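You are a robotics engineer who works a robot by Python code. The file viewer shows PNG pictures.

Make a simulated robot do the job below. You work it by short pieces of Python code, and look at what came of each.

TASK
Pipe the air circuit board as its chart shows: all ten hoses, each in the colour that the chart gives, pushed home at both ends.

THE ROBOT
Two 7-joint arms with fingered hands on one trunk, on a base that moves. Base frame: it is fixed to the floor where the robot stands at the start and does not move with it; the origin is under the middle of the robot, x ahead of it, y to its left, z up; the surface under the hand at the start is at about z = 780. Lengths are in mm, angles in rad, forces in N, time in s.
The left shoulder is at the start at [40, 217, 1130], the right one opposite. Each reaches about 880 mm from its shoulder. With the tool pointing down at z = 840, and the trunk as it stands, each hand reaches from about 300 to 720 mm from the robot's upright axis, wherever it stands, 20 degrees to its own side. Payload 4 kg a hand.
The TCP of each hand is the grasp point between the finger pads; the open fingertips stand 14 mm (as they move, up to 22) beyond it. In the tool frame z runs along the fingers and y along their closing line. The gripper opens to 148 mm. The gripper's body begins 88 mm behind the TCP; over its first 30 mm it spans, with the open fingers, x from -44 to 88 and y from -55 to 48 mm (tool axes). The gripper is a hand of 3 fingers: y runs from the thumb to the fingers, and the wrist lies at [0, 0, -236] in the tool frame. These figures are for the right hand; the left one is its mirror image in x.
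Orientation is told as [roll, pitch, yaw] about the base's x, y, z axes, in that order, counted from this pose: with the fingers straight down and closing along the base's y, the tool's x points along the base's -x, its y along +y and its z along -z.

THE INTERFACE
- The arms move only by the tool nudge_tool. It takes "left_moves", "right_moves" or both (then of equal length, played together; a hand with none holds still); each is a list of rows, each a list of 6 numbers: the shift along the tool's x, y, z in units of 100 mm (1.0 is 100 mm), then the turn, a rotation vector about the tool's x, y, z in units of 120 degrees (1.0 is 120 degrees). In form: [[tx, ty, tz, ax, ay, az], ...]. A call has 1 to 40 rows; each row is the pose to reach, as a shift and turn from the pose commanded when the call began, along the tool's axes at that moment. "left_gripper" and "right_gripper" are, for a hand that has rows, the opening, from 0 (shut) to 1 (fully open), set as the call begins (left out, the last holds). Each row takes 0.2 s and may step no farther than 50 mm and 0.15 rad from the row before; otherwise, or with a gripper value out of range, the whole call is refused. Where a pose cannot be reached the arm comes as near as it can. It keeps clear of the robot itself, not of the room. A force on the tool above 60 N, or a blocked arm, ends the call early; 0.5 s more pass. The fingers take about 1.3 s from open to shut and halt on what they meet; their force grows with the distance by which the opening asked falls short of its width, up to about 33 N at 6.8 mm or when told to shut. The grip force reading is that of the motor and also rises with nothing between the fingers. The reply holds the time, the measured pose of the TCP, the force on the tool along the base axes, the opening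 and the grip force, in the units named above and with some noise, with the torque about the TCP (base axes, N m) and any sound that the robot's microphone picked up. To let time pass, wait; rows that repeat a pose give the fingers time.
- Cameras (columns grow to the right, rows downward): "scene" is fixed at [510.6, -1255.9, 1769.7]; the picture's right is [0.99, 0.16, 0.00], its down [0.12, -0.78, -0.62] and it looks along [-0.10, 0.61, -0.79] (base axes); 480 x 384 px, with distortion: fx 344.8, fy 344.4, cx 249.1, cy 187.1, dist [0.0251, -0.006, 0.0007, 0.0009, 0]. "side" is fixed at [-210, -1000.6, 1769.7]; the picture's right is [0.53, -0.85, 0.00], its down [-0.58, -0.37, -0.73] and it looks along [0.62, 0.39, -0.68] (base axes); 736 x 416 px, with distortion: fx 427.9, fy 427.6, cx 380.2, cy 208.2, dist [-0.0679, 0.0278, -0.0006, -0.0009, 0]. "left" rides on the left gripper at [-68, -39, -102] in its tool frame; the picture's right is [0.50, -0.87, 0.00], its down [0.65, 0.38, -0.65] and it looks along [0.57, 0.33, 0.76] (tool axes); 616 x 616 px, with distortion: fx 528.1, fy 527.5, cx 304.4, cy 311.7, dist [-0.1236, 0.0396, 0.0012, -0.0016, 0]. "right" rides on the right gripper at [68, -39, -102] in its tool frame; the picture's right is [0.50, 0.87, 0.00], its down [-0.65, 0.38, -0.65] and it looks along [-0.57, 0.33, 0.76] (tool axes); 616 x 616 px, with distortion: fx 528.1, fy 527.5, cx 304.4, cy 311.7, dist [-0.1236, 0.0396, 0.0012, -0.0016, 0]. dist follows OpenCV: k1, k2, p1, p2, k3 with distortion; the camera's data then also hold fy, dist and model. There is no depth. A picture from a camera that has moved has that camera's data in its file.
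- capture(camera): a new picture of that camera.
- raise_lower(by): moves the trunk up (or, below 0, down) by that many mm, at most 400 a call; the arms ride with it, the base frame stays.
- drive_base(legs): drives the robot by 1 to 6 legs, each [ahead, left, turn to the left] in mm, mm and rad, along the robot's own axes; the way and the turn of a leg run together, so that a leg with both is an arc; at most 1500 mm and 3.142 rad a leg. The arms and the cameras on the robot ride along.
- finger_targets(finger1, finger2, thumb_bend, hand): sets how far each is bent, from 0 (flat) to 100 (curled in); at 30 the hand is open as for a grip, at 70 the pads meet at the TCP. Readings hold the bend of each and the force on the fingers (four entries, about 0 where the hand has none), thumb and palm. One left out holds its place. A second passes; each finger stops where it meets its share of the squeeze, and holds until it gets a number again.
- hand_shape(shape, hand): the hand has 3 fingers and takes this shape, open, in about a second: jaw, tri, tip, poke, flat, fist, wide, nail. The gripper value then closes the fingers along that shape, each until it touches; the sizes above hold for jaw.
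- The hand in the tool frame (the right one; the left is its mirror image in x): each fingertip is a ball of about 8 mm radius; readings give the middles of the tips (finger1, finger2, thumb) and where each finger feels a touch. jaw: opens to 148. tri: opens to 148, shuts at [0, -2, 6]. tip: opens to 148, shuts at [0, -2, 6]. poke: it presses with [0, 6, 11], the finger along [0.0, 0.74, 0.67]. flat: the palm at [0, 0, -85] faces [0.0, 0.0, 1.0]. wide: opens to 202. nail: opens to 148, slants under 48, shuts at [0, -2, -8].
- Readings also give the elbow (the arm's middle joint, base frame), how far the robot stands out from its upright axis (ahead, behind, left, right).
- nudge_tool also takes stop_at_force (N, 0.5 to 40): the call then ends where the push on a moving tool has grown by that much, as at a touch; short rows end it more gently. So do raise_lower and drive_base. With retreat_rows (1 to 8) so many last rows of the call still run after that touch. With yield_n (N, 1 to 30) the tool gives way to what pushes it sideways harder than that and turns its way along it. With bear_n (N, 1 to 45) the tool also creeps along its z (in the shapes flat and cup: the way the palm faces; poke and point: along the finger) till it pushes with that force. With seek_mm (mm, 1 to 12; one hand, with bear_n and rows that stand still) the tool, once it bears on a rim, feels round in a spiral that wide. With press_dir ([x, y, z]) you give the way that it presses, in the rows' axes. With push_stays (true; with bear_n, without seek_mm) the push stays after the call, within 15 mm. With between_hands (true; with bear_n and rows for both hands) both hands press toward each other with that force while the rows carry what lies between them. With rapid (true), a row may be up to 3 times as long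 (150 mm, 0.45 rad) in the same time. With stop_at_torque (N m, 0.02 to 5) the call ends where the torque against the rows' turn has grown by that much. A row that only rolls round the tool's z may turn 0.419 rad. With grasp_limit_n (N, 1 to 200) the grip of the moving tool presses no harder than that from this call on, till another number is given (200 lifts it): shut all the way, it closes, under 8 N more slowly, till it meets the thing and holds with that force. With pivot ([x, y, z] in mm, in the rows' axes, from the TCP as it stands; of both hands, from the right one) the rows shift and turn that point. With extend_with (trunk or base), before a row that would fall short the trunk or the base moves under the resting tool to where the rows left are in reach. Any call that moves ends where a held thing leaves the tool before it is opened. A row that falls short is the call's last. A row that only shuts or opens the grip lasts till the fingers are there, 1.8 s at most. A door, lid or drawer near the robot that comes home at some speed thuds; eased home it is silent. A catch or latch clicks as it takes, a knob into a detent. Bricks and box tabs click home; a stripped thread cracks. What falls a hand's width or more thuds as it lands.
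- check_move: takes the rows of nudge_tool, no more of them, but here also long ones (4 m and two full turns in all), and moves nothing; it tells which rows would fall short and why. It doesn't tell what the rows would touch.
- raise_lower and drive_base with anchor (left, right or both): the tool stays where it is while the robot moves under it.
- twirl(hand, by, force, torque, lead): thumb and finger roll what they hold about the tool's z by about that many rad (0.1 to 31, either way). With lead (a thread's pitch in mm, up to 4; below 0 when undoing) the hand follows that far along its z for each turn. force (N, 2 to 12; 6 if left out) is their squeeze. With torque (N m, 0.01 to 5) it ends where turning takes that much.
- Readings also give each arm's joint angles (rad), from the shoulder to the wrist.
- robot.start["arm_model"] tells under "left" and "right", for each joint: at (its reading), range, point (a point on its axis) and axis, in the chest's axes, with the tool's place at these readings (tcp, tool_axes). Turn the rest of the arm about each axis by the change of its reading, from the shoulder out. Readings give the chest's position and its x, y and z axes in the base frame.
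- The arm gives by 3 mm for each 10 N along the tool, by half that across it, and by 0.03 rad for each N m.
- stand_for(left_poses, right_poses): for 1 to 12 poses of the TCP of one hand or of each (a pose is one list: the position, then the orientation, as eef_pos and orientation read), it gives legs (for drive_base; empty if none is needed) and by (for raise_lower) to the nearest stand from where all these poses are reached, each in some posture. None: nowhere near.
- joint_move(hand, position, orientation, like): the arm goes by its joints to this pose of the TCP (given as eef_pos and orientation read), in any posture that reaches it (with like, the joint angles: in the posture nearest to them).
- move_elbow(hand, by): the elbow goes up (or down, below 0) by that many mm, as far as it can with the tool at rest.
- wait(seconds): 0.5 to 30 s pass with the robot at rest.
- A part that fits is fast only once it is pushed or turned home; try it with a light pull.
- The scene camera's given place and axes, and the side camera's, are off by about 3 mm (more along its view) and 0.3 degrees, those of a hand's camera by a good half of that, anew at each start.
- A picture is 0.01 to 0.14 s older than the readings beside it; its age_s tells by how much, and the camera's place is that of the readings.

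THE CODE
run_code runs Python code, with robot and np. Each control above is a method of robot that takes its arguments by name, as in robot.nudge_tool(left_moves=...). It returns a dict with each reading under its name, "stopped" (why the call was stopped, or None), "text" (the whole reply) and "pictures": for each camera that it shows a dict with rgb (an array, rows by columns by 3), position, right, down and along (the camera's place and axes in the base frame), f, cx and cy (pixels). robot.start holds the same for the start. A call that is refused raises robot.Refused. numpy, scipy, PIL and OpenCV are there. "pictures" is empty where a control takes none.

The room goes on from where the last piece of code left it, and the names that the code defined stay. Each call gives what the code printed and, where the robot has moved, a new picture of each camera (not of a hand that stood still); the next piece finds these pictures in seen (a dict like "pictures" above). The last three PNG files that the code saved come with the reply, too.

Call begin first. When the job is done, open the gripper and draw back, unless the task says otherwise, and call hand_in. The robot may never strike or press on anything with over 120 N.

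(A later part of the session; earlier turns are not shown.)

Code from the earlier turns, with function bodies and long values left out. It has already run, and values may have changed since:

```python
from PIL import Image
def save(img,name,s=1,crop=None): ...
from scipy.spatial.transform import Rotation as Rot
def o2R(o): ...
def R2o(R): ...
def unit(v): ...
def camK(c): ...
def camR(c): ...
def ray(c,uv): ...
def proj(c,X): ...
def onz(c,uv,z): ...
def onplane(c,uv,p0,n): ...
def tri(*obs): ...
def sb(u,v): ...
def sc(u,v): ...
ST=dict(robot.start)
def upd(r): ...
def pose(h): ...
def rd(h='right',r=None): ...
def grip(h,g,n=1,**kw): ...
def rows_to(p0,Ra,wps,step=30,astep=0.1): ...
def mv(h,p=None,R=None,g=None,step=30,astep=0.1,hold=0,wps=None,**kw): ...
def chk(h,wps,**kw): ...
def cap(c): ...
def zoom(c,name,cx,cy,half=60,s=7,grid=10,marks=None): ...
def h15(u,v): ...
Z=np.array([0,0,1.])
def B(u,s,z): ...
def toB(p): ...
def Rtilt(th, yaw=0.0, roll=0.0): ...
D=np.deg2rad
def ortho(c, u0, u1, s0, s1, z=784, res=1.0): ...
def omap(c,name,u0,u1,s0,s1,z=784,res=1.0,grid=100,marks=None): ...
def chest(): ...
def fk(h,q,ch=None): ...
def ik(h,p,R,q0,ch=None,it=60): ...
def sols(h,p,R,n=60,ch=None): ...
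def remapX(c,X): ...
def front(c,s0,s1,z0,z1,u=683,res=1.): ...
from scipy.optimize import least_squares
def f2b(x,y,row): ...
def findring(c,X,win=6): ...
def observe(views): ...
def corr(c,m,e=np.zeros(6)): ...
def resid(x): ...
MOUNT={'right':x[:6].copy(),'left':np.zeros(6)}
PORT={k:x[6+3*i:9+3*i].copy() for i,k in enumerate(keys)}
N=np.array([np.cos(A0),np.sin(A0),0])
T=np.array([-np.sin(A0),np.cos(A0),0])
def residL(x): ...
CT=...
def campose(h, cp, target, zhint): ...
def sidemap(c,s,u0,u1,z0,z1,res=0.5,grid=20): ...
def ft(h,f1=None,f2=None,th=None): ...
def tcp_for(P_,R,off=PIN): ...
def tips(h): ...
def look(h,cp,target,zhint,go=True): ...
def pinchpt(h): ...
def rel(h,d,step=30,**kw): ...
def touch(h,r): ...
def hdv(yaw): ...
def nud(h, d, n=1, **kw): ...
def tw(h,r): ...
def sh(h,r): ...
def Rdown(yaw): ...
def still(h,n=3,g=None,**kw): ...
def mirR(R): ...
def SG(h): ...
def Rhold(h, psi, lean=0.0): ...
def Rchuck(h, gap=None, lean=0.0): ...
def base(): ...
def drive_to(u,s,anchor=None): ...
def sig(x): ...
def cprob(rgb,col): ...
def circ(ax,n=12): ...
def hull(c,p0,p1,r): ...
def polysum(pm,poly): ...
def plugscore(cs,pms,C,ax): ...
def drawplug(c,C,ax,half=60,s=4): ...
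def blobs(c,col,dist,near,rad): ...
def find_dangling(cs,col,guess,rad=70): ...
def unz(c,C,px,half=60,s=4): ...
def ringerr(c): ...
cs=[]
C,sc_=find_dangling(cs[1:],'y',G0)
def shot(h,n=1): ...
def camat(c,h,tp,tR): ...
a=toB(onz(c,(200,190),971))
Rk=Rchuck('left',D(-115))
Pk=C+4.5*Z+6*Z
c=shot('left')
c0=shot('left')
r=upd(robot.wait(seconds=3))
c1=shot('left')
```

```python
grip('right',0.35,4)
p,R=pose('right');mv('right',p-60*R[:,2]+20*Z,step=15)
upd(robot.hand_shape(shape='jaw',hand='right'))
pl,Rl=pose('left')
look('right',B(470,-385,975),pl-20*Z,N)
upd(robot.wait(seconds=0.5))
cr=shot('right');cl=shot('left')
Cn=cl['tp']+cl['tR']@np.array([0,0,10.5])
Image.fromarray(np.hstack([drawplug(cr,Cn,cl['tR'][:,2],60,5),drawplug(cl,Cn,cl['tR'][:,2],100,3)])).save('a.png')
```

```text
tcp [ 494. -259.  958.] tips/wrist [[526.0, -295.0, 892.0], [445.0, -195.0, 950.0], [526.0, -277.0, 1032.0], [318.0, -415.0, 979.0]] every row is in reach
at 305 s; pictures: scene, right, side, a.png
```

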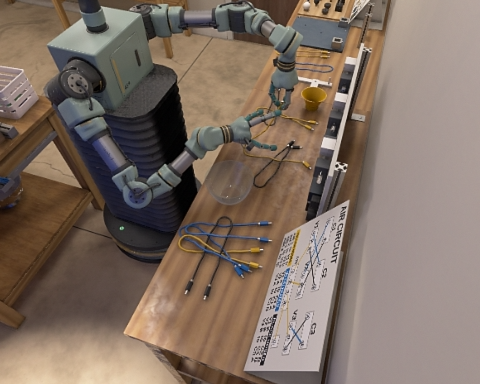

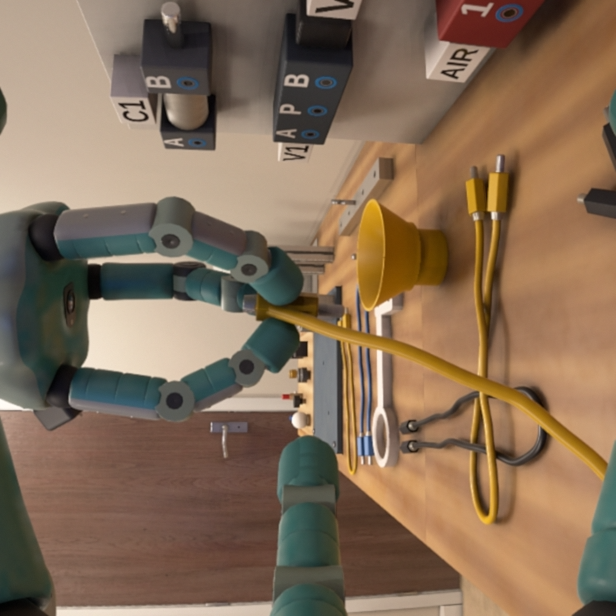

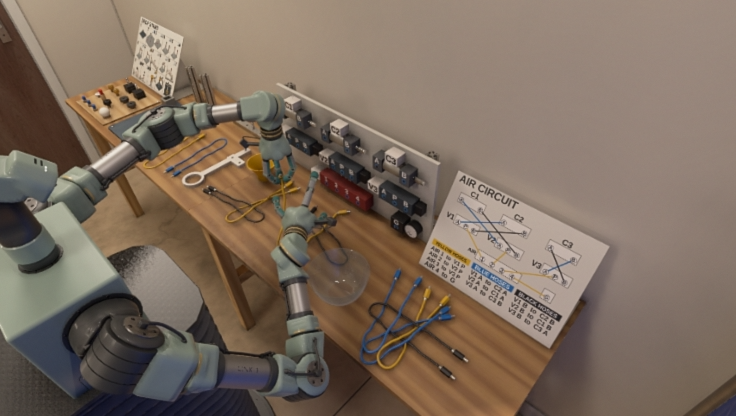

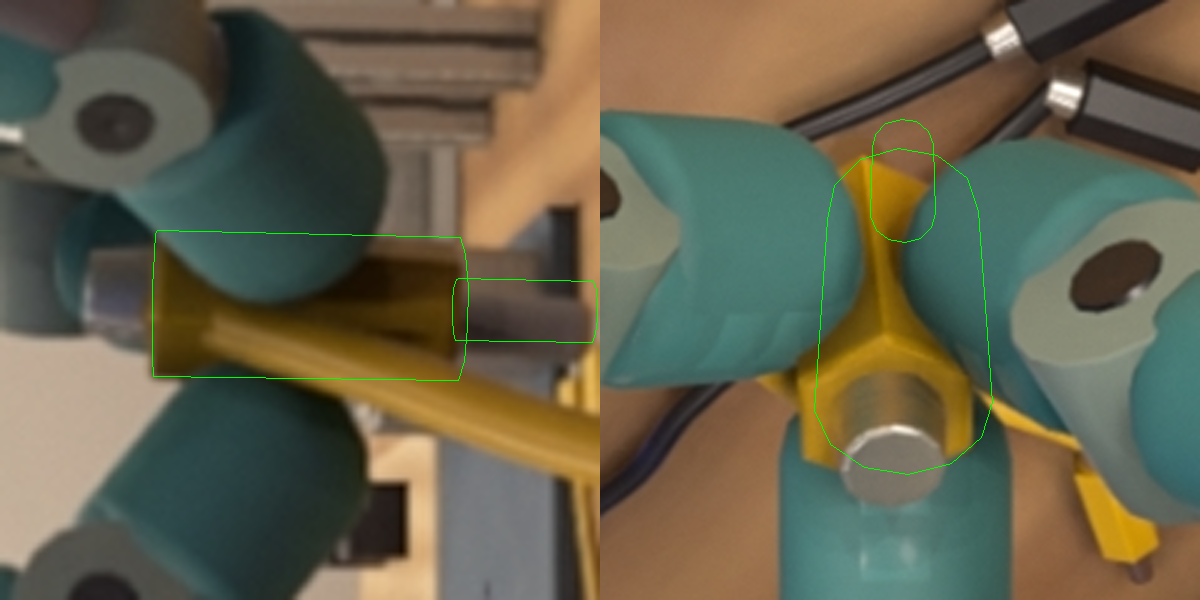

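```python
p,R=pose('right');mv('right',p-70*T+60*Z-30*N,step=20)
w=[(B(510,-80,965),Rtilt(0)),(B(550,-10,945),Rtilt(D(45))),(B(605,7,916),Rtilt(D(90)))]
print(chk('left',w))
for a in w: mv('left',wps=[a],step=15,astep=0.08)
rd('left');print(ST['left_joint angles'],toB(ST['left_elbow']),ST['left_fingertips'])
look('right',B(560,-260,990),B(650,7,915),N)
upd(robot.wait(seconds=0.5))
cr=shot('right');cl=shot('left')
Cn=cl['tp']+cl['tR']@np.array([0,0,10.5])
Image.fromarray(np.hstack([drawplug(cr,Cn,cl['tR'][:,2],60,5),drawplug(cl,Cn,cl['tR'][:,2],100,3)])).save('a.png')
```

```text
every row is in reach
left fingertips at the last pose, as now bent (base frame): [[605.0, -83.0, 909.0], [601.0, -105.0, 908.0], [603.0, -94.0, 924.0]]
t=315.2 left p=[597.1, -94.5, 917.0] o=[-1.573, 0.001, 1.402] F=[-0.1, 0.3, 0.6] T=[0.03, 0.06, 0.01] w=8.9 gf=13.7 ff=[13.0, 13.0, 0.0, 0.0, 13.3, 0.0] stop=None
[0.602, 0.654, -0.709, 1.618, -0.346, -0.7, -1.618] [121.557 140.698 900.1  ] [[-11.3, 5.7, 4.9], [12.0, 7.4, 5.1], [0.4, -9.2, 5.3]]
tcp [ 607. -144.  958.] tips/wrist [[633.0, -194.0, 898.0], [570.0, -74.0, 938.0], [633.0, -156.0, 1035.0], [405.0, -262.0, 991.0]] every row is in reach
at 318 s; pictures: scene, right, left, side, a.png
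```

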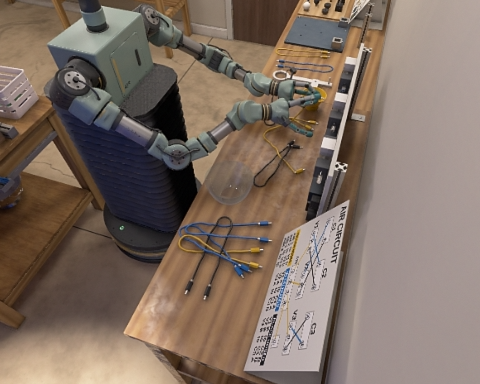

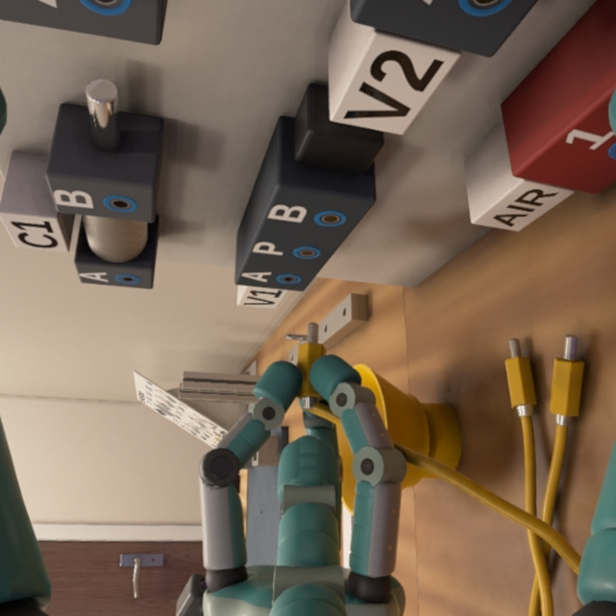

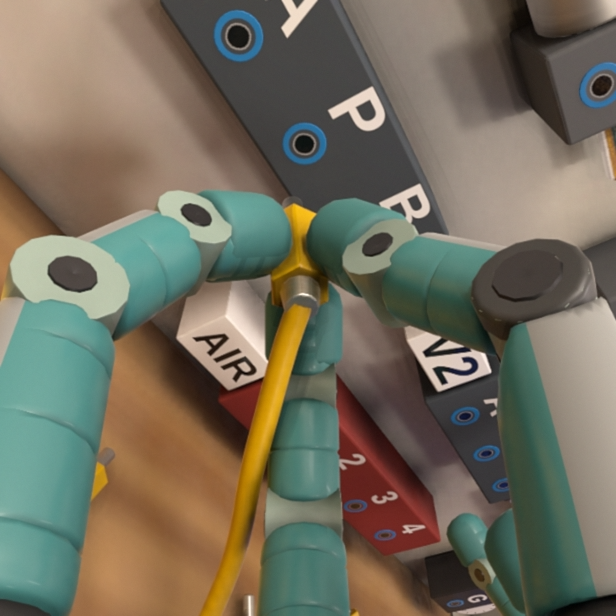

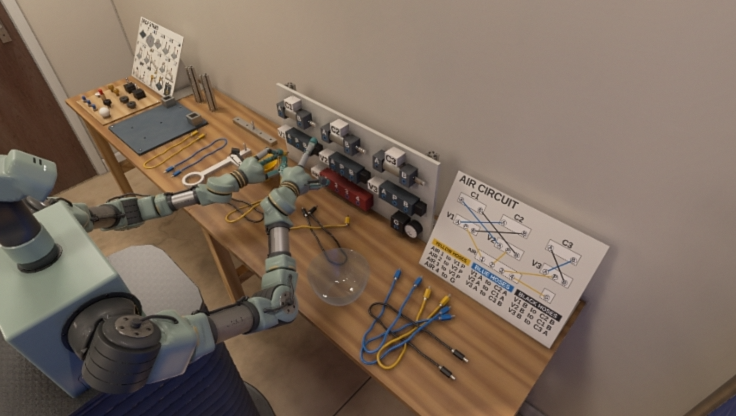

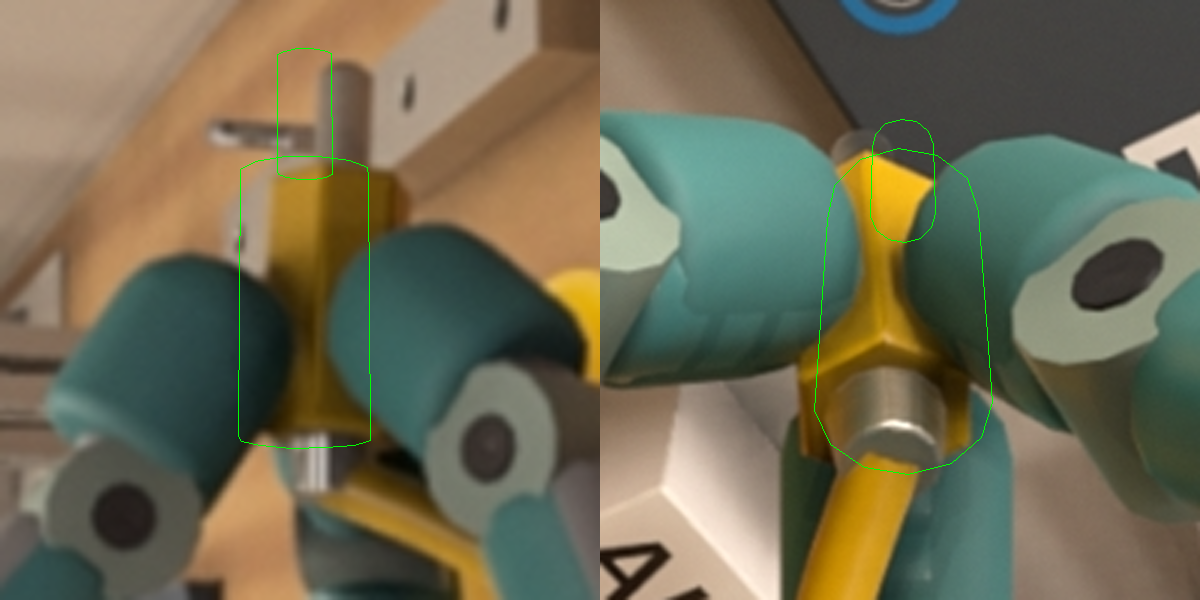

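```python
USED=set()
def ringfix(c,verbose=True):
    ob=[]
    for k,X in PORT.items():
        if k in USED: continue
        d=X-c['position']
        if unit(d)@N<0.3 or np.linalg.norm(d)>450: continue
        f=findring(c,X,5)
        if f is not None and f[1]>0.78 and (f[2]>0.5 or (k=='C3A' and f[1]>0.88)): ob.append((k,f[0]))
    if not ob:
        if verbose: print('no rings')
        return c
    h=c['hand']
    def mk(e): return camat(c,h,c['tp']+e[:3],Rot.from_rotvec(e[3:]/1000).as_matrix()@c['tR'])
    def res(e):
        k=mk(e);return np.r_[np.ravel([(proj(k,PORT[n])-uv)/0.6 for n,uv in ob]),e[:3]/1.0,e[3:]/1.8]
    o=least_squares(res,np.zeros(6),loss='soft_l1',diff_step=None,x_scale=1)
    if verbose: print(h,'rings',[n for n,_ in ob],'shift',toB(o.x[:3]).round(1),'rms',round(float(np.sqrt(np.mean(res(o.x)[:-6]**2))*0.6),2))
    return mk(o.x)
crf,clf=ringfix(cr),ringfix(cl)
tip,e1=tri((crf,unz(cr,Cn,(345,68),60,5)),(clf,unz(cl,Cn,(262,152),100,3)))
rear,e2=tri((crf,unz(cr,Cn,(325,488),60,5)),(clf,unz(cl,Cn,(290,461),100,3)))
tl=lambda X,c:c['tR'].T@(X-c['tp'])
print(toB(tip),e1,toB(rear),e2,tl(tip,clf),tl(rear,clf),np.linalg.norm(tip-rear),toB(unit(tip-rear)))
```

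```text
right rings ['C1A', 'C1B', 'V1A', 'V1P', 'V1B'] shift [0.3 0.3 0.1] rms 0.12
left rings ['V1P', 'V2A', 'V2P', 'A3', 'A4'] shift [ 0.1 -0.7 -1.1] rms 0.18
[643.323   7.598 910.91 ] [0.01, 0.01] [597.124   5.603 913.444] [0.39, 0.39] [-1.66   3.646 37.136] [ 0.294  1.003 -9.059] 46.31112815533371 [ 0.998  0.043 -0.055]
at 318 s; pictures: none, as the robot has not moved
```

```python
def relmove(h,tp,tR,p,R,step=15,astep=0.08,hold=0,**kw):
    rows=rows_to(tp,tR,[(p,R)],step,astep); rows+=[rows[-1]]*hold
    return upd(robot.nudge_tool(**{h+'_moves':rows},**kw))
def align(R,ax_t,to):
    a=R@ax_t; v=np.cross(a,to); s=np.linalg.norm(v)
    return Rot.from_rotvec(v/max(s,1e-9)*np.arctan2(s,a@to)).as_matrix()@R
tip_t=tl(tip,clf);ax_t=unit(tl(tip,clf)-tl(rear,clf))
Rn=align(clf['tR'],ax_t,N);pn=PORT['V1P']-6*N-Rn@tip_t
relmove('left',clf['tp'],clf['tR'],pn,Rn,hold=2)
upd(robot.wait(seconds=0.5))
cl=ringfix(shot('left'));print(toB(cl['tp']+cl['tR']@tip_t)-toB(PORT['V1P']))
cr=shot('right')
Cn=cl['tp']+cl['tR']@(tip_t-26*ax_t);LP=12;LS=28
a=np.hstack([drawplug(cr,Cn,cl['tR']@ax_t,60,5),drawplug(cl,Cn,cl['tR']@ax_t,100,3)])
Image.fromarray(a).save('a.png')
rd('left')
```

```text
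left rings ['V1A', 'V2A', 'V2P', 'A4'] shift [ 0.9 -1.  -1.4] rms 0.15
[-6.638 -0.644  1.091]
t=320.1 left p=[631.6, -99.2, 918.5] o=[-1.63, -0.002, 1.36] F=[-0.4, 0.1, 0.1] T=[0.0, 0.01, -0.02] w=8.9 gf=14.3 ff=[12.9, 12.8, 0.0, 0.0, 13.2, 0.0] stop=None
at 320 s; pictures: scene, left, side, a.png
```

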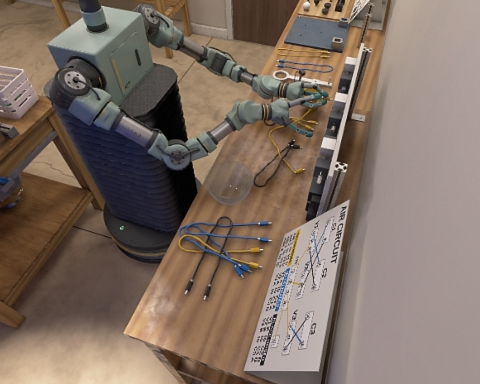

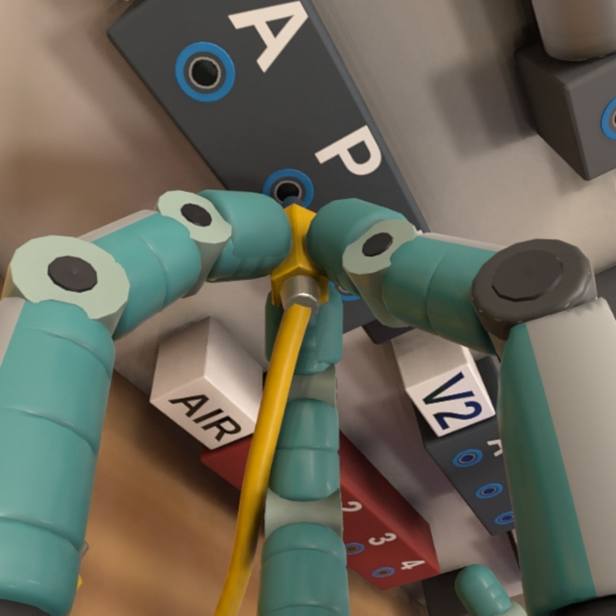

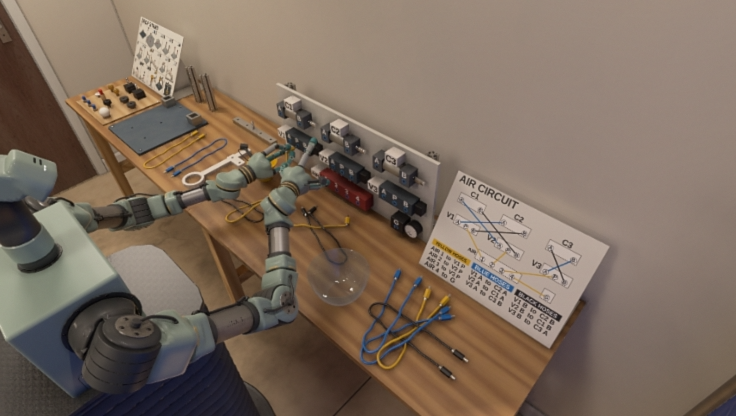

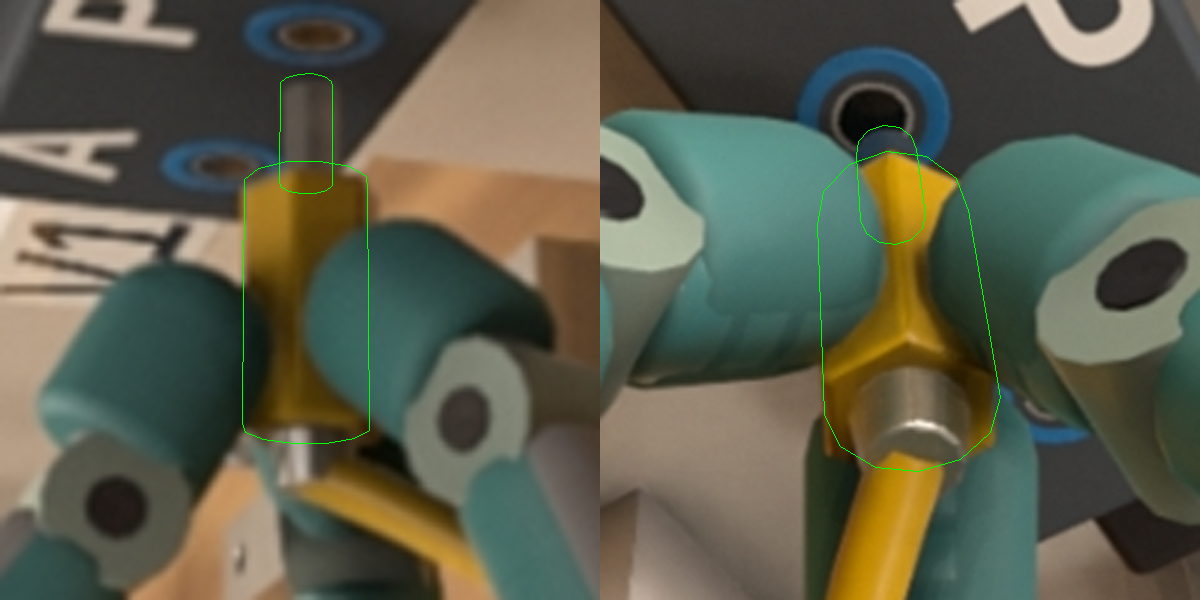

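```python
def snd(r): return [l for l in r['text'].split('\n') if any(w in l.lower() for w in ('sound','click','heard','thud','crack'))]
nud('left',0.6*T-1.0*Z+3*N,2)
for i in range(10):
    r=nud('left',2*N,2,stop_at_force=12)
    p,R=pose('left');print(i,(toB(p+R@tip_t)-toB(PORT['V1P'])).round(1),toB(ST['left_ft_force']).round(1),ST['left_finger forces'],snd(r),r['stopped'])
    if r['stopped'] or toB(ST['left_ft_force'])[0]<-14: break
print([k for k in r.keys() if not k.startswith(('left','right'))])
cl=shot('left');cr=shot('right')
Cn=cl['tp']+cl['tR']@(tip_t-26*ax_t)
Image.fromarray(np.hstack([drawplug(cr,Cn,cl['tR']@ax_t,60,5),drawplug(cl,Cn,cl['tR']@ax_t,100,3)])).save('a.png')
```

```text
0 [-2.   0.5  0.4] [-0.3  0.2  0.7] [12.9, 12.8, 0.1, 0.0, 13.2, 0.0] [] None
1 [-0.8  0.3  1.1] [-0.7  0.4  0.3] [12.9, 12.7, 0.0, 0.0, 13.3, 0.0] [] None
2 [1.3 0.6 0.7] [-0.1  0.4 -0.2] [13.1, 12.8, 0.0, 0.0, 13.3, 0.1] [] None
3 [ 3.  -0.1  0.8] [-1.7  0.4 -0.2] [18.2, 17.6, 0.1, 0.1, 18.6, 0.0] [] None
4 [ 4.8  0.2 -0.7] [-4.8  0.2  0.5] [18.4, 18.2, 0.0, 0.1, 19.3, 0.0] [] None
5 [6.7 1.  0.5] [-4.8  0.4  1.1] [18.7, 18.2, 0.0, 0.0, 19.7, 0.1] [] None
6 [ 7.9  1.9 -0.5] [-6.9 -0.2 -0.2] [19.2, 18.8, 0.1, 0.0, 19.7, 0.0] [] None
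7 [ 8.8 -0.8  0.5] [-9.2  0.2  0.7] [19.6, 18.6, 0.1, 0.0, 20.4, 0.2] [] None
8 [10.2  0.   1. ] [-12.8   0.1  -0.5] [20.3, 19.2, 0.0, 0.0, 21.0, 0.1] [] None
9 [12.7 -0.4  0.9] [-9.1  0.8  0.6] [20.1, 19.3, 0.0, 0.1, 20.3, 0.1] ['heard: snap'] None
['stopped', 'text', 't', 'trunk travel left (down, up)', 'robot x, y, heading', 'stands out', 'chest position', 'chest axes', 'heard', 'pictures']
at 329 s; pictures: scene, left, side, a.png
```

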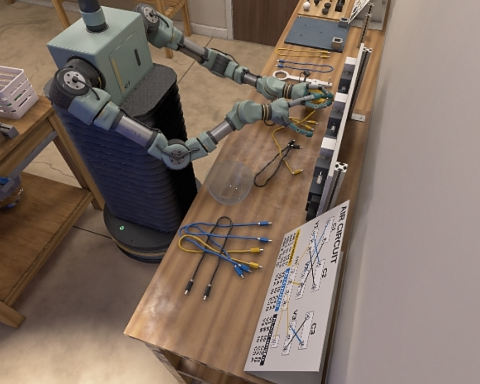

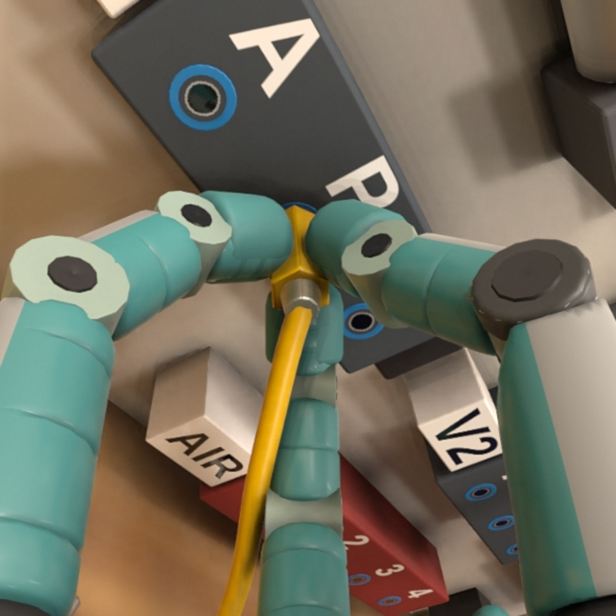

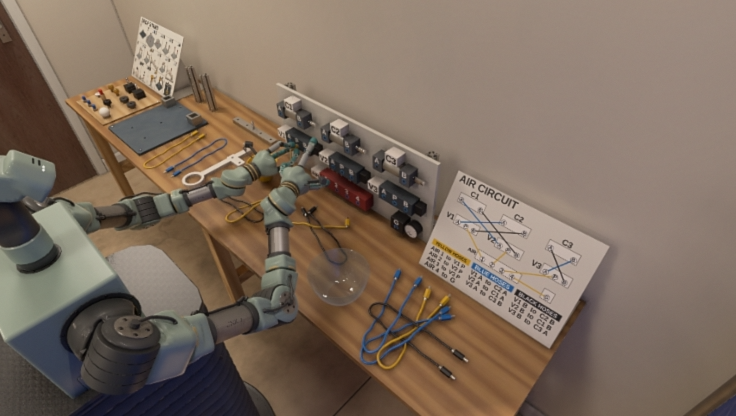

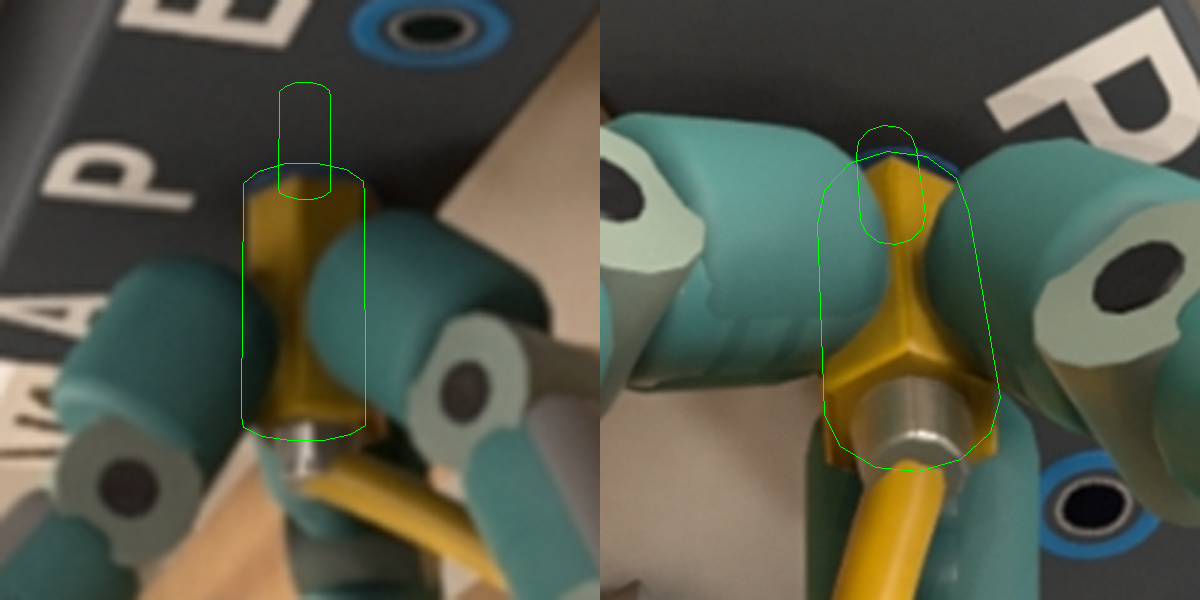

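```python
for i in range(4):
    r=nud('left',-1.5*N,1)
    p,R=pose('left');print(i,(toB(p+R@tip_t)-toB(PORT['V1P'])).round(1),toB(ST['left_ft_force']).round(1),snd(r))
    if toB(ST['left_ft_force'])[0]>3.5: break
nud('left',1.2*N,1)
r=grip('left',0.25,4);print(snd(r))
USED.add('V1P')
p,R=pose('left')
mv('left',p-45*N+25*Z,step=10)
mv('left',B(520,20,1020),Rtilt(D(55)),step=20)
upd(robot.wait(seconds=0.5))
```

```text
0 [12.6 -0.3  0.8] [-6.   0.1  0.1] []
1 [12.5 -0.3  0.8] [-3.   1.3  1. ] []
2 [12.4 -0.5 -0.1] [ 0.4 -0.8 -0.1] []
3 [12.1 -0.4 -0.2] [3.  0.4 1.2] []
[]
at 337 s; pictures: scene, left, side
```

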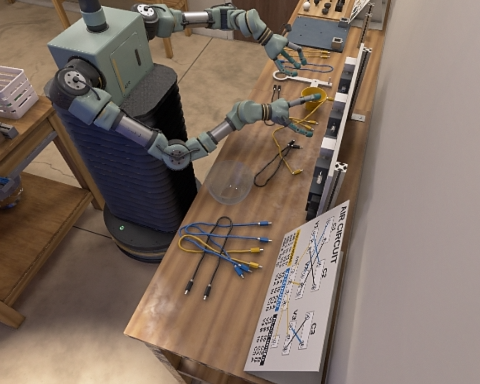

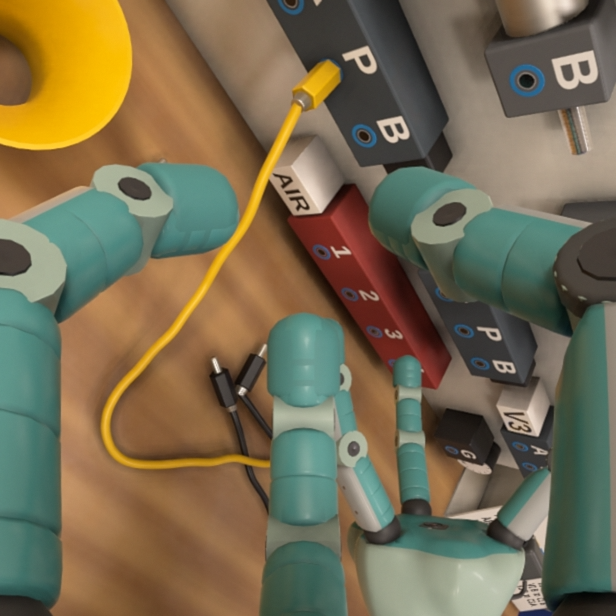

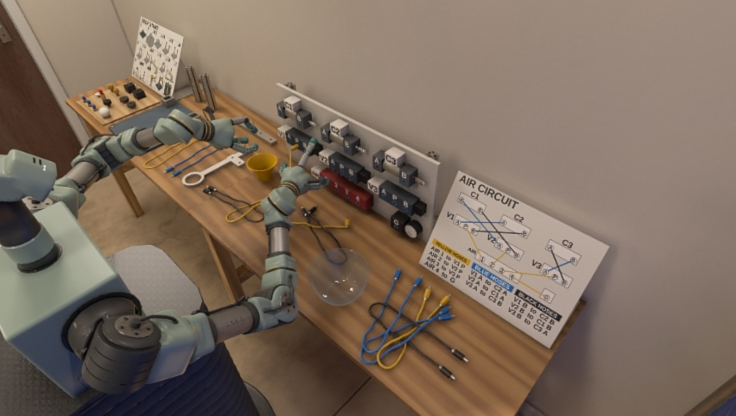

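```python
def survey(h,s,u=470,z=1200,name='a.png',rng=None,res=0.6):
    upd(robot.hand_shape(shape='jaw',hand=h)) if ST[h+'_shape']!='jaw' or ST[h+'_gripper_width']<140 else None
    zh=unit(N+SG(h)*0.6*T)
    p,R=campose(h,B(u,s,z),B(u+20,s,780),zh)
    t=chk(h,[(p,R)]).split('\n')[0]
    if 'every row' not in t: print(t); return None
    mv(h,p,R);upd(robot.wait(seconds=0.5))
    c=shot(h)
    if name: omap(c,name,290,700,*(rng or (s-280,s+280)),z=783,res=res,grid=50)
    return c
mv('left',B(470,130,1080),Rtilt(D(40)))
mv('right',B(520,-260,1080),Rtilt(D(50)))
cs_=survey('right',-180)
print(ST['right_joint angles'])
```

```text
[1.257, -0.119, -0.7, 1.63, 1.443, -2.347, -2.819]
at 346 s; pictures: scene, right, left, side, a.png
```

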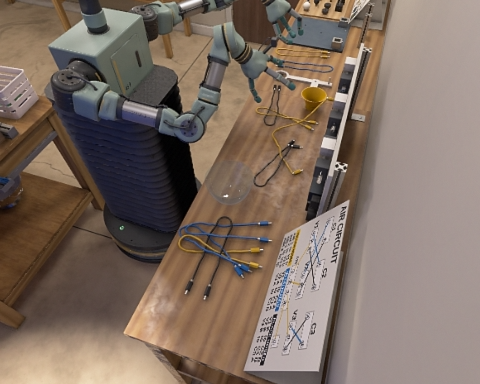

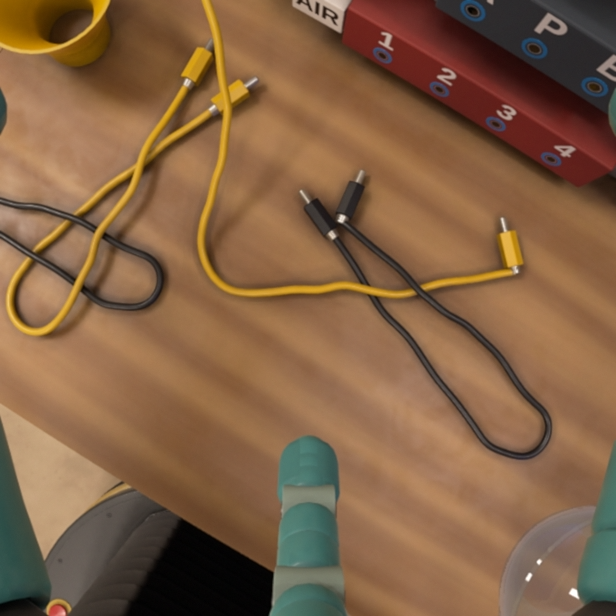

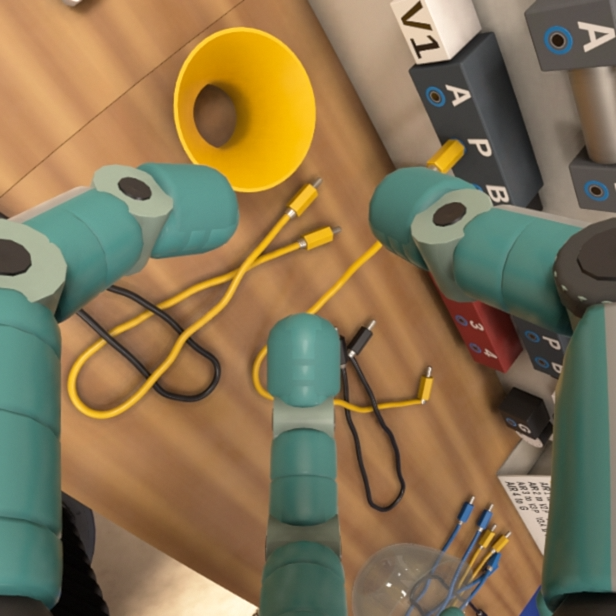

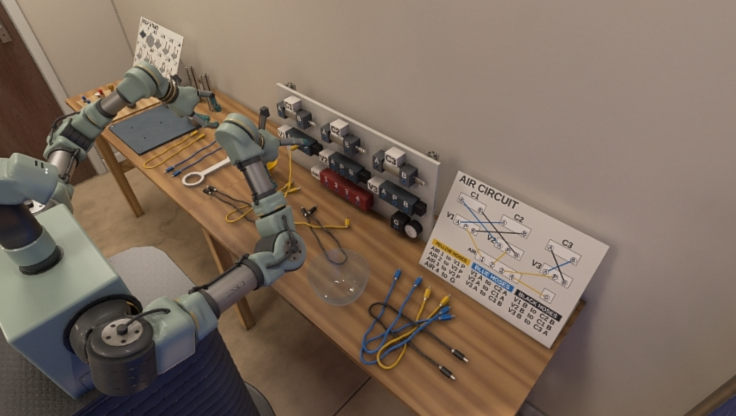

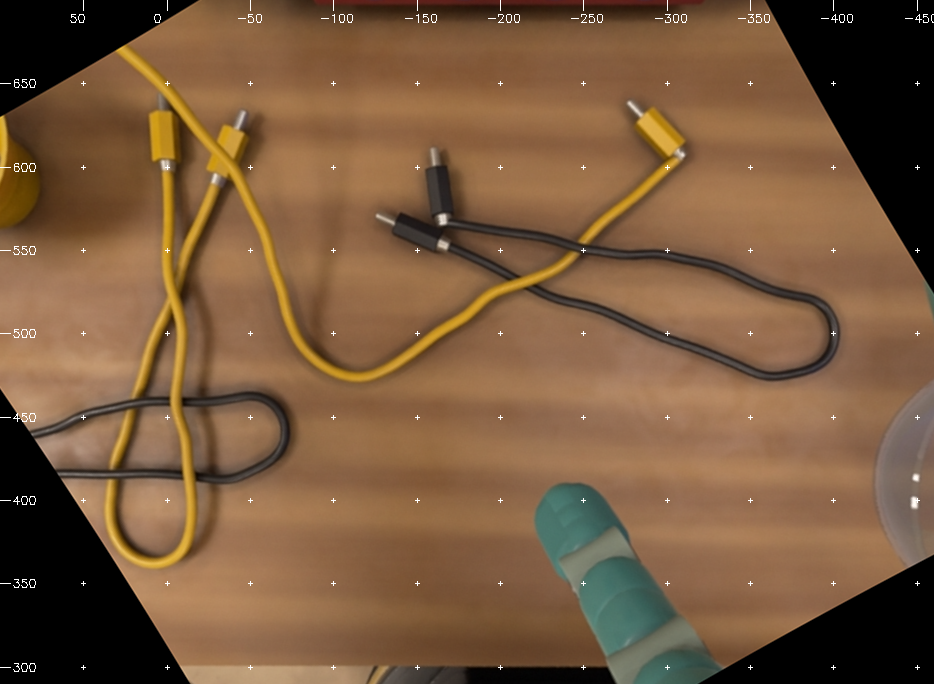

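```python
def park(h):
    sb_=base()[0]
    w=[(B(sb_[0]+520,sb_[1]-SG(h)*260,1080),Rtilt(D(35)))]
    t=chk(h,w).split('\n')[0]
    if 'every row' not in t: print('park',h,t)
    return mv(h,wps=w)
def hose_fit(c,col,P0,psi,z=783,half=14,wid=16):
    hd,lat=hdv(psi);a=np.arange(-half,half+.1,2.);b=np.arange(-wid,wid+.1,0.4)
    X=np.array([P0[0],P0[1],z])+a[:,None,None]*hd+b[None,:,None]*lat
    pm=cprob(remapX(c,X),col)
    k=np.r_[-np.ones(6)*0.6,np.ones(15),-np.ones(6)*0.6]/15
    best=None
    for sl in np.arange(-0.5,0.51,0.05):
        acc=np.zeros(len(b))
        for i,ai in enumerate(a): acc+=np.interp(b+sl*ai,b,np.convolve(pm[i],k,'same'))
        acc=acc/len(a)-0.004*np.abs(b);j=acc.argmax()
        if best is None or acc[j]>best[0]: best=(acc[j],b[j],sl)
    return np.array([P0[0],P0[1],780])+best[1]*lat,psi+np.arctan(best[2]),best[0]
NOFF=np.array([0,-2.5,2.])
def over_hose(h,u,s,psi,col,hgt=22):
    Pg=B(u,s,780);Rg=Rhold(h,psi)
    w=[(tcp_for(Pg+150*Z,Rg,NOFF),Rg)]
    t=chk(h,w+[(tcp_for(Pg,Rg,NOFF),Rg)]).split('\n')[0]
    assert 'every row' in t,t
    mv(h,wps=w)
    upd(robot.hand_shape(shape='nail',hand=h));grip(h,0.2)
    mv(h,tcp_for(Pg+hgt*Z,Rg,NOFF),Rg,step=20,hold=2)
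    c=shot(h);P1,ps1,q=hose_fit(c,col,Pg,psi)
    print('hose',toB(P1).round(1),round(np.rad2deg(ps1)),'q',round(q,2))
    b=toB(P1);omap(c,'a.png',b[0]-50,b[0]+50,b[1]-50,b[1]+50,z=783,res=0.25,grid=20,marks=[b,toB(P1+15*hdv(ps1)[0])])
    return c,P1,ps1,q
park('right');park('left')
drive_to(-60,-200)
c,P1,ps1,q=over_hose('left',510,-178,D(-57),'y')
```

```text
base (array([ -60.856, -203.2  ]), np.float64(-0.00945419722712279)) None
hose [ 507.7 -179.5  780. ] -57 q 0.86
at 363 s; pictures: scene, right, left, side, a.png
```

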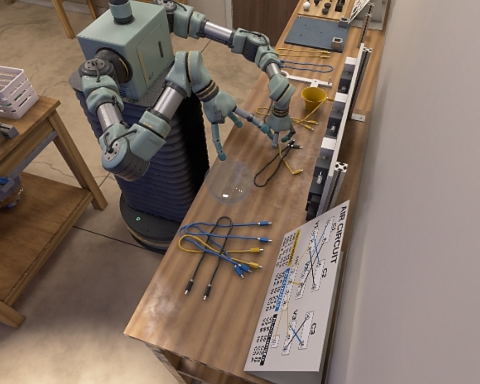

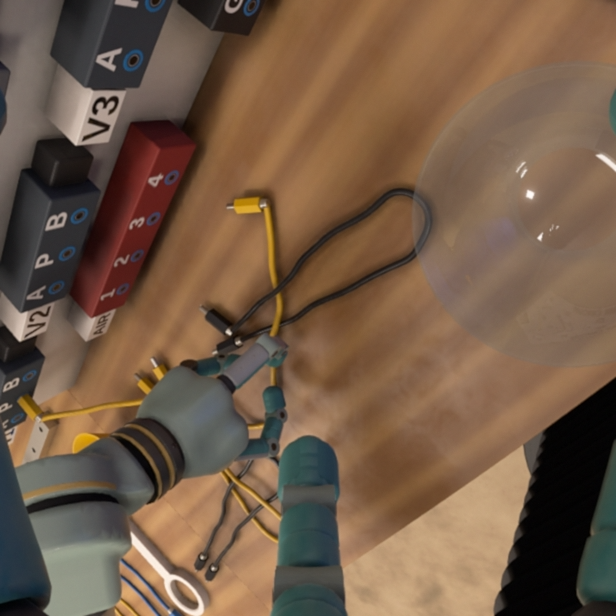

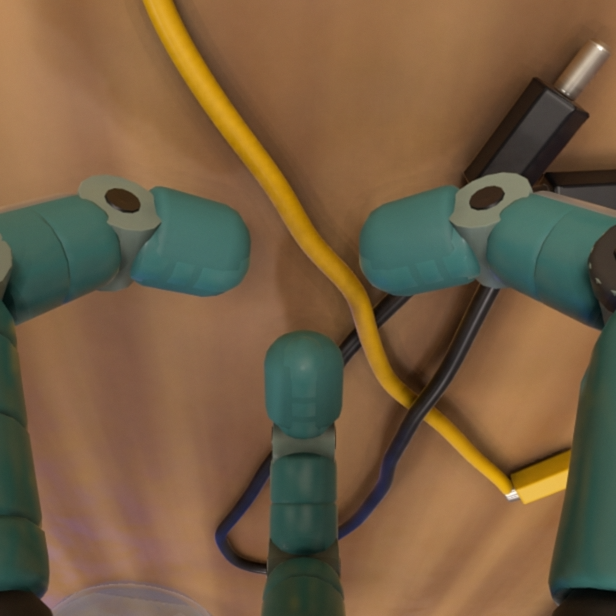

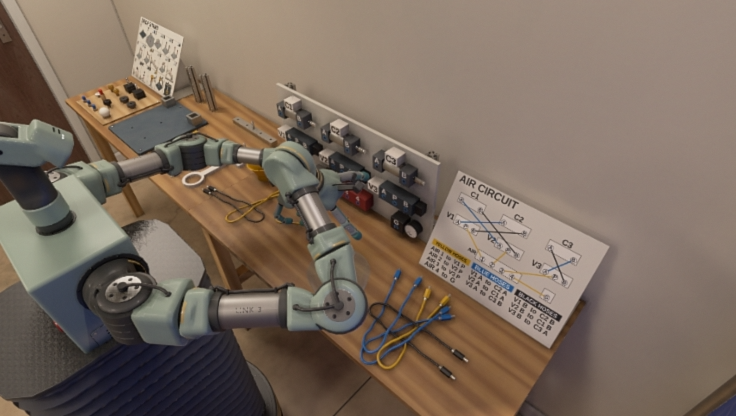

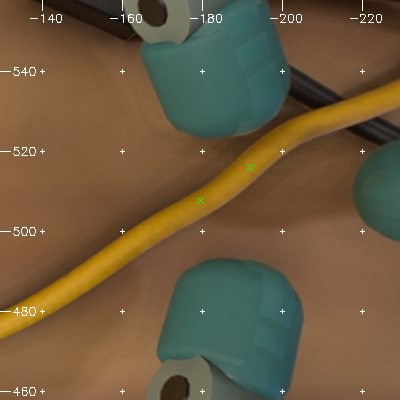

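```python
def take_hose(h,c,P1,ps1,lift=40,g=0.15):
    Rg=Rhold(h,ps1)
    relmove(h,c['tp'],c['tR'],tcp_for(P1+9*Z,Rg,NOFF),Rg,step=8,**{h+'_gripper':g})
    r=nud(h,-16*Z,8,stop_at_force=3)
    z=pose(h)[0][2]
    print('down z',z,'F',ST[h+'_ft_force'],(r['stopped'] or '')[:40])
    assert z<785,'did not reach the table'
    r=still(h,8,g=0,bear_n=3,grasp_limit_n=5)
    print('shut w',ST[h+'_gripper_width'],ST[h+'_bend'],ST[h+'_gripper_force'])
    r=nud(h,lift*Z,max(2,int(lift/8)))
    print('lifted w',ST[h+'_gripper_width'],ST[h+'_bend'],r['stopped'])
take_hose('left',c,P1,ps1)
r=nud('left',90*Z-20*N+20*T,12);print(r['stopped'],snd(r))
upd(robot.wait(seconds=1))
```

```text
down z 779.3 F [-0.6, 1.1, 1.9] stopped in row 8 (left hand): the force 
shut w 6.2 [73.0, 73.0, 62.0] 5.3
lifted w 6.1 [73.0, 73.0, 62.0] None
None []
at 374 s; pictures: scene, left, side
```

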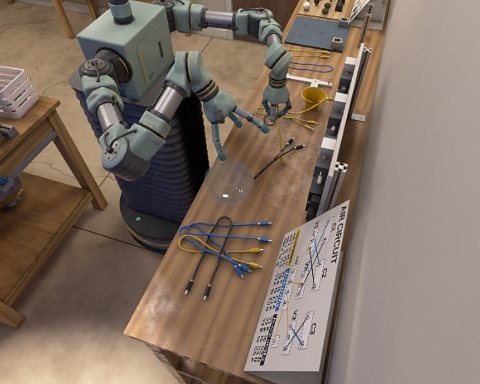

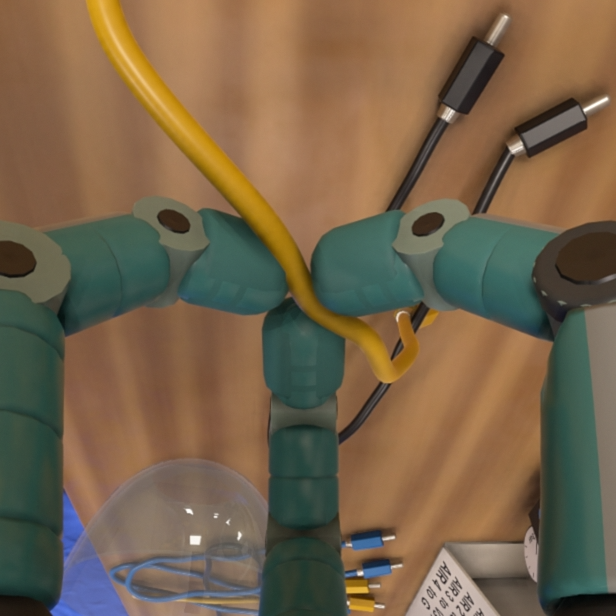

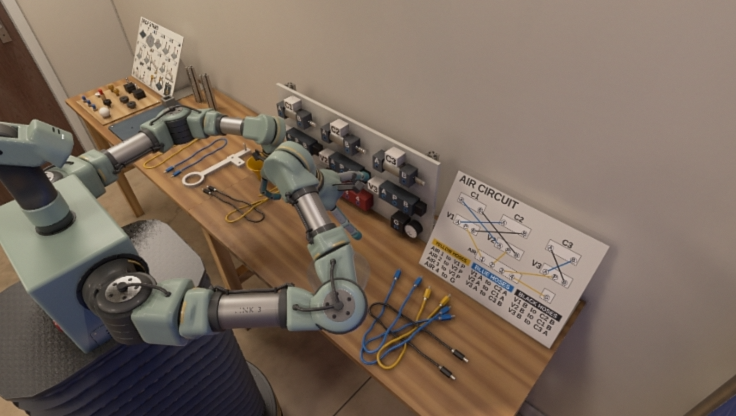

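```python
cr=shot('right');save(cr['rgb'],'a.png',2.2,(130,150,430,450));rd('left')
```

```text
t=373.9 left p=[453.1, -236.7, 908.6] o=[-0.005, 0.002, 1.982] F=[-0.3, 0.1, -0.6] T=[0.02, 0.0, 0.02] w=6.1 gf=5.3 ff=[0.0, 0.0, 0.0, 0.1, 0.0, 0.0] stop=None
at 374 s; pictures: a.png
```

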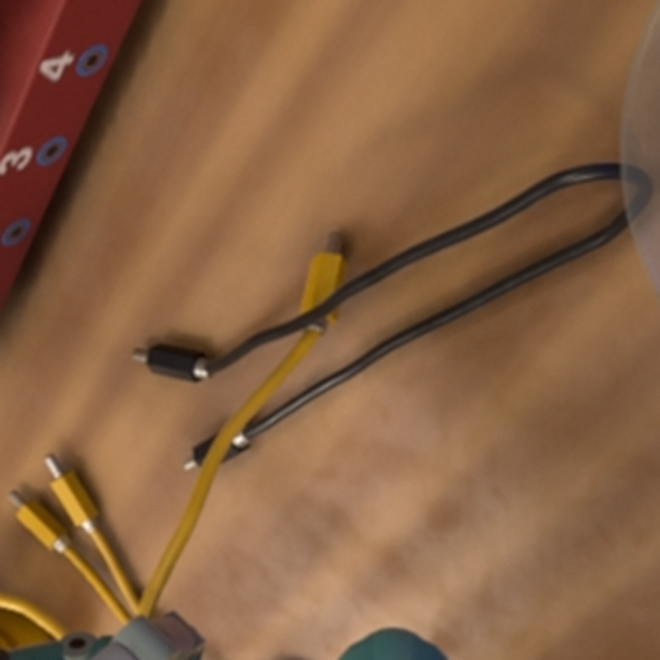

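```python
r=nud('left',60*Z+10*T,10);print(r['stopped'],snd(r))
upd(robot.wait(seconds=1))
cr=shot('right');save(cr['rgb'],'a.png',2,(130,200,450,520));rd('left')
```

```text
None []
t=377.4 left p=[452.9, -228.8, 967.3] o=[-0.003, -0.003, 1.982] F=[-0.2, 0.3, -0.2] T=[-0.01, 0.06, 0.03] w=6.1 gf=5.5 ff=[0.1, 0.0, 0.1, 0.0, 0.1, 0.0] stop=None
at 378 s; pictures: scene, left, side, a.png
```

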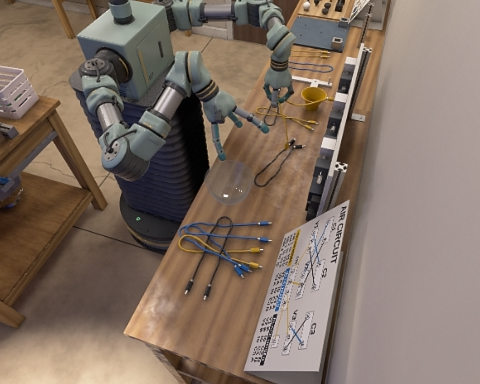

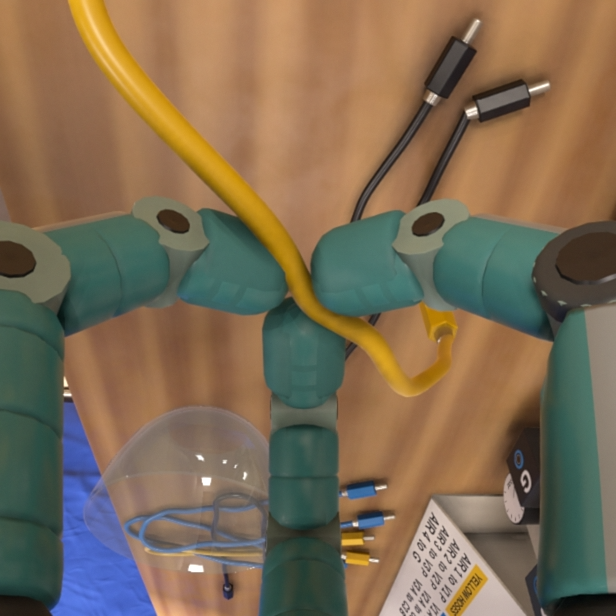

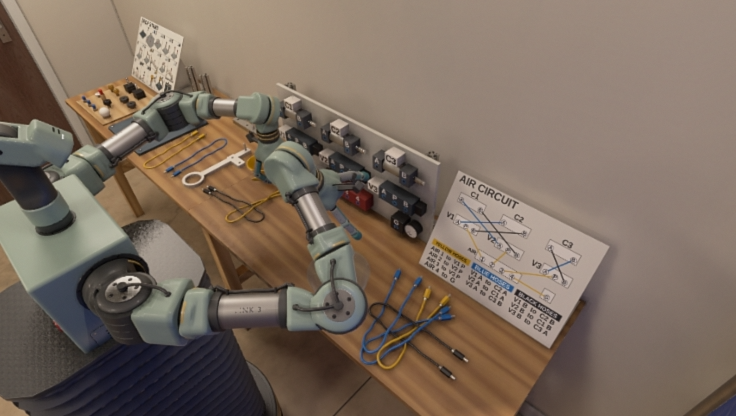

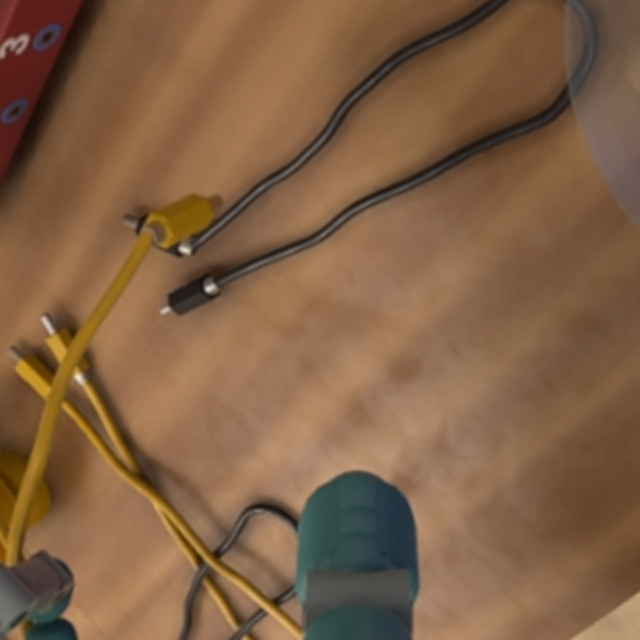

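```python
def other(h): return 'left' if h=='right' else 'right'
def present(h,P,psi,lean=D(40)):
    w=[(P,Rhold(h,psi,lean))]
    t=chk(h,w).split('\n')[0]; assert 'every row' in t,t
    mv(h,wps=w,step=15,astep=0.06)
def views_of(h,guess,gap,col,lean=D(15),offs=((-40,-60,100),(-10,-10,95))):
    if ST[h+'_shape']!='tri' or ST[h+'_gripper_width']<140: upd(robot.hand_shape(shape='tri',hand=h))
    cs=[]
    for du,ds,dz in offs:
        w=[(guess+du*N+SG(h)*ds*T+dz*Z,Rchuck(h,gap,lean))]
        t=chk(h,w).split('\n')[0]; assert 'every row' in t,t
        mv(h,wps=w);upd(robot.wait(seconds=0.5));cs.append(shot(h))
    C,q=find_dangling(cs,col,guess)
    if C is None: C=guess
    print('plug',toB(C).round(1),'q',round(q,2))
    Image.fromarray(np.hstack([drawplug(c,C,-Z,75,3) for c in cs])).save('a.png')
    return cs,C
present('left',B(465,-120,960),D(-80))
upd(robot.wait(seconds=1))
cs,C=views_of('right',B(505,-245,925),D(105),'y')
```

```text
plug [ 506.8 -249.8  916.6] q 0.55
at 390 s; pictures: scene, right, left, side, a.png
```

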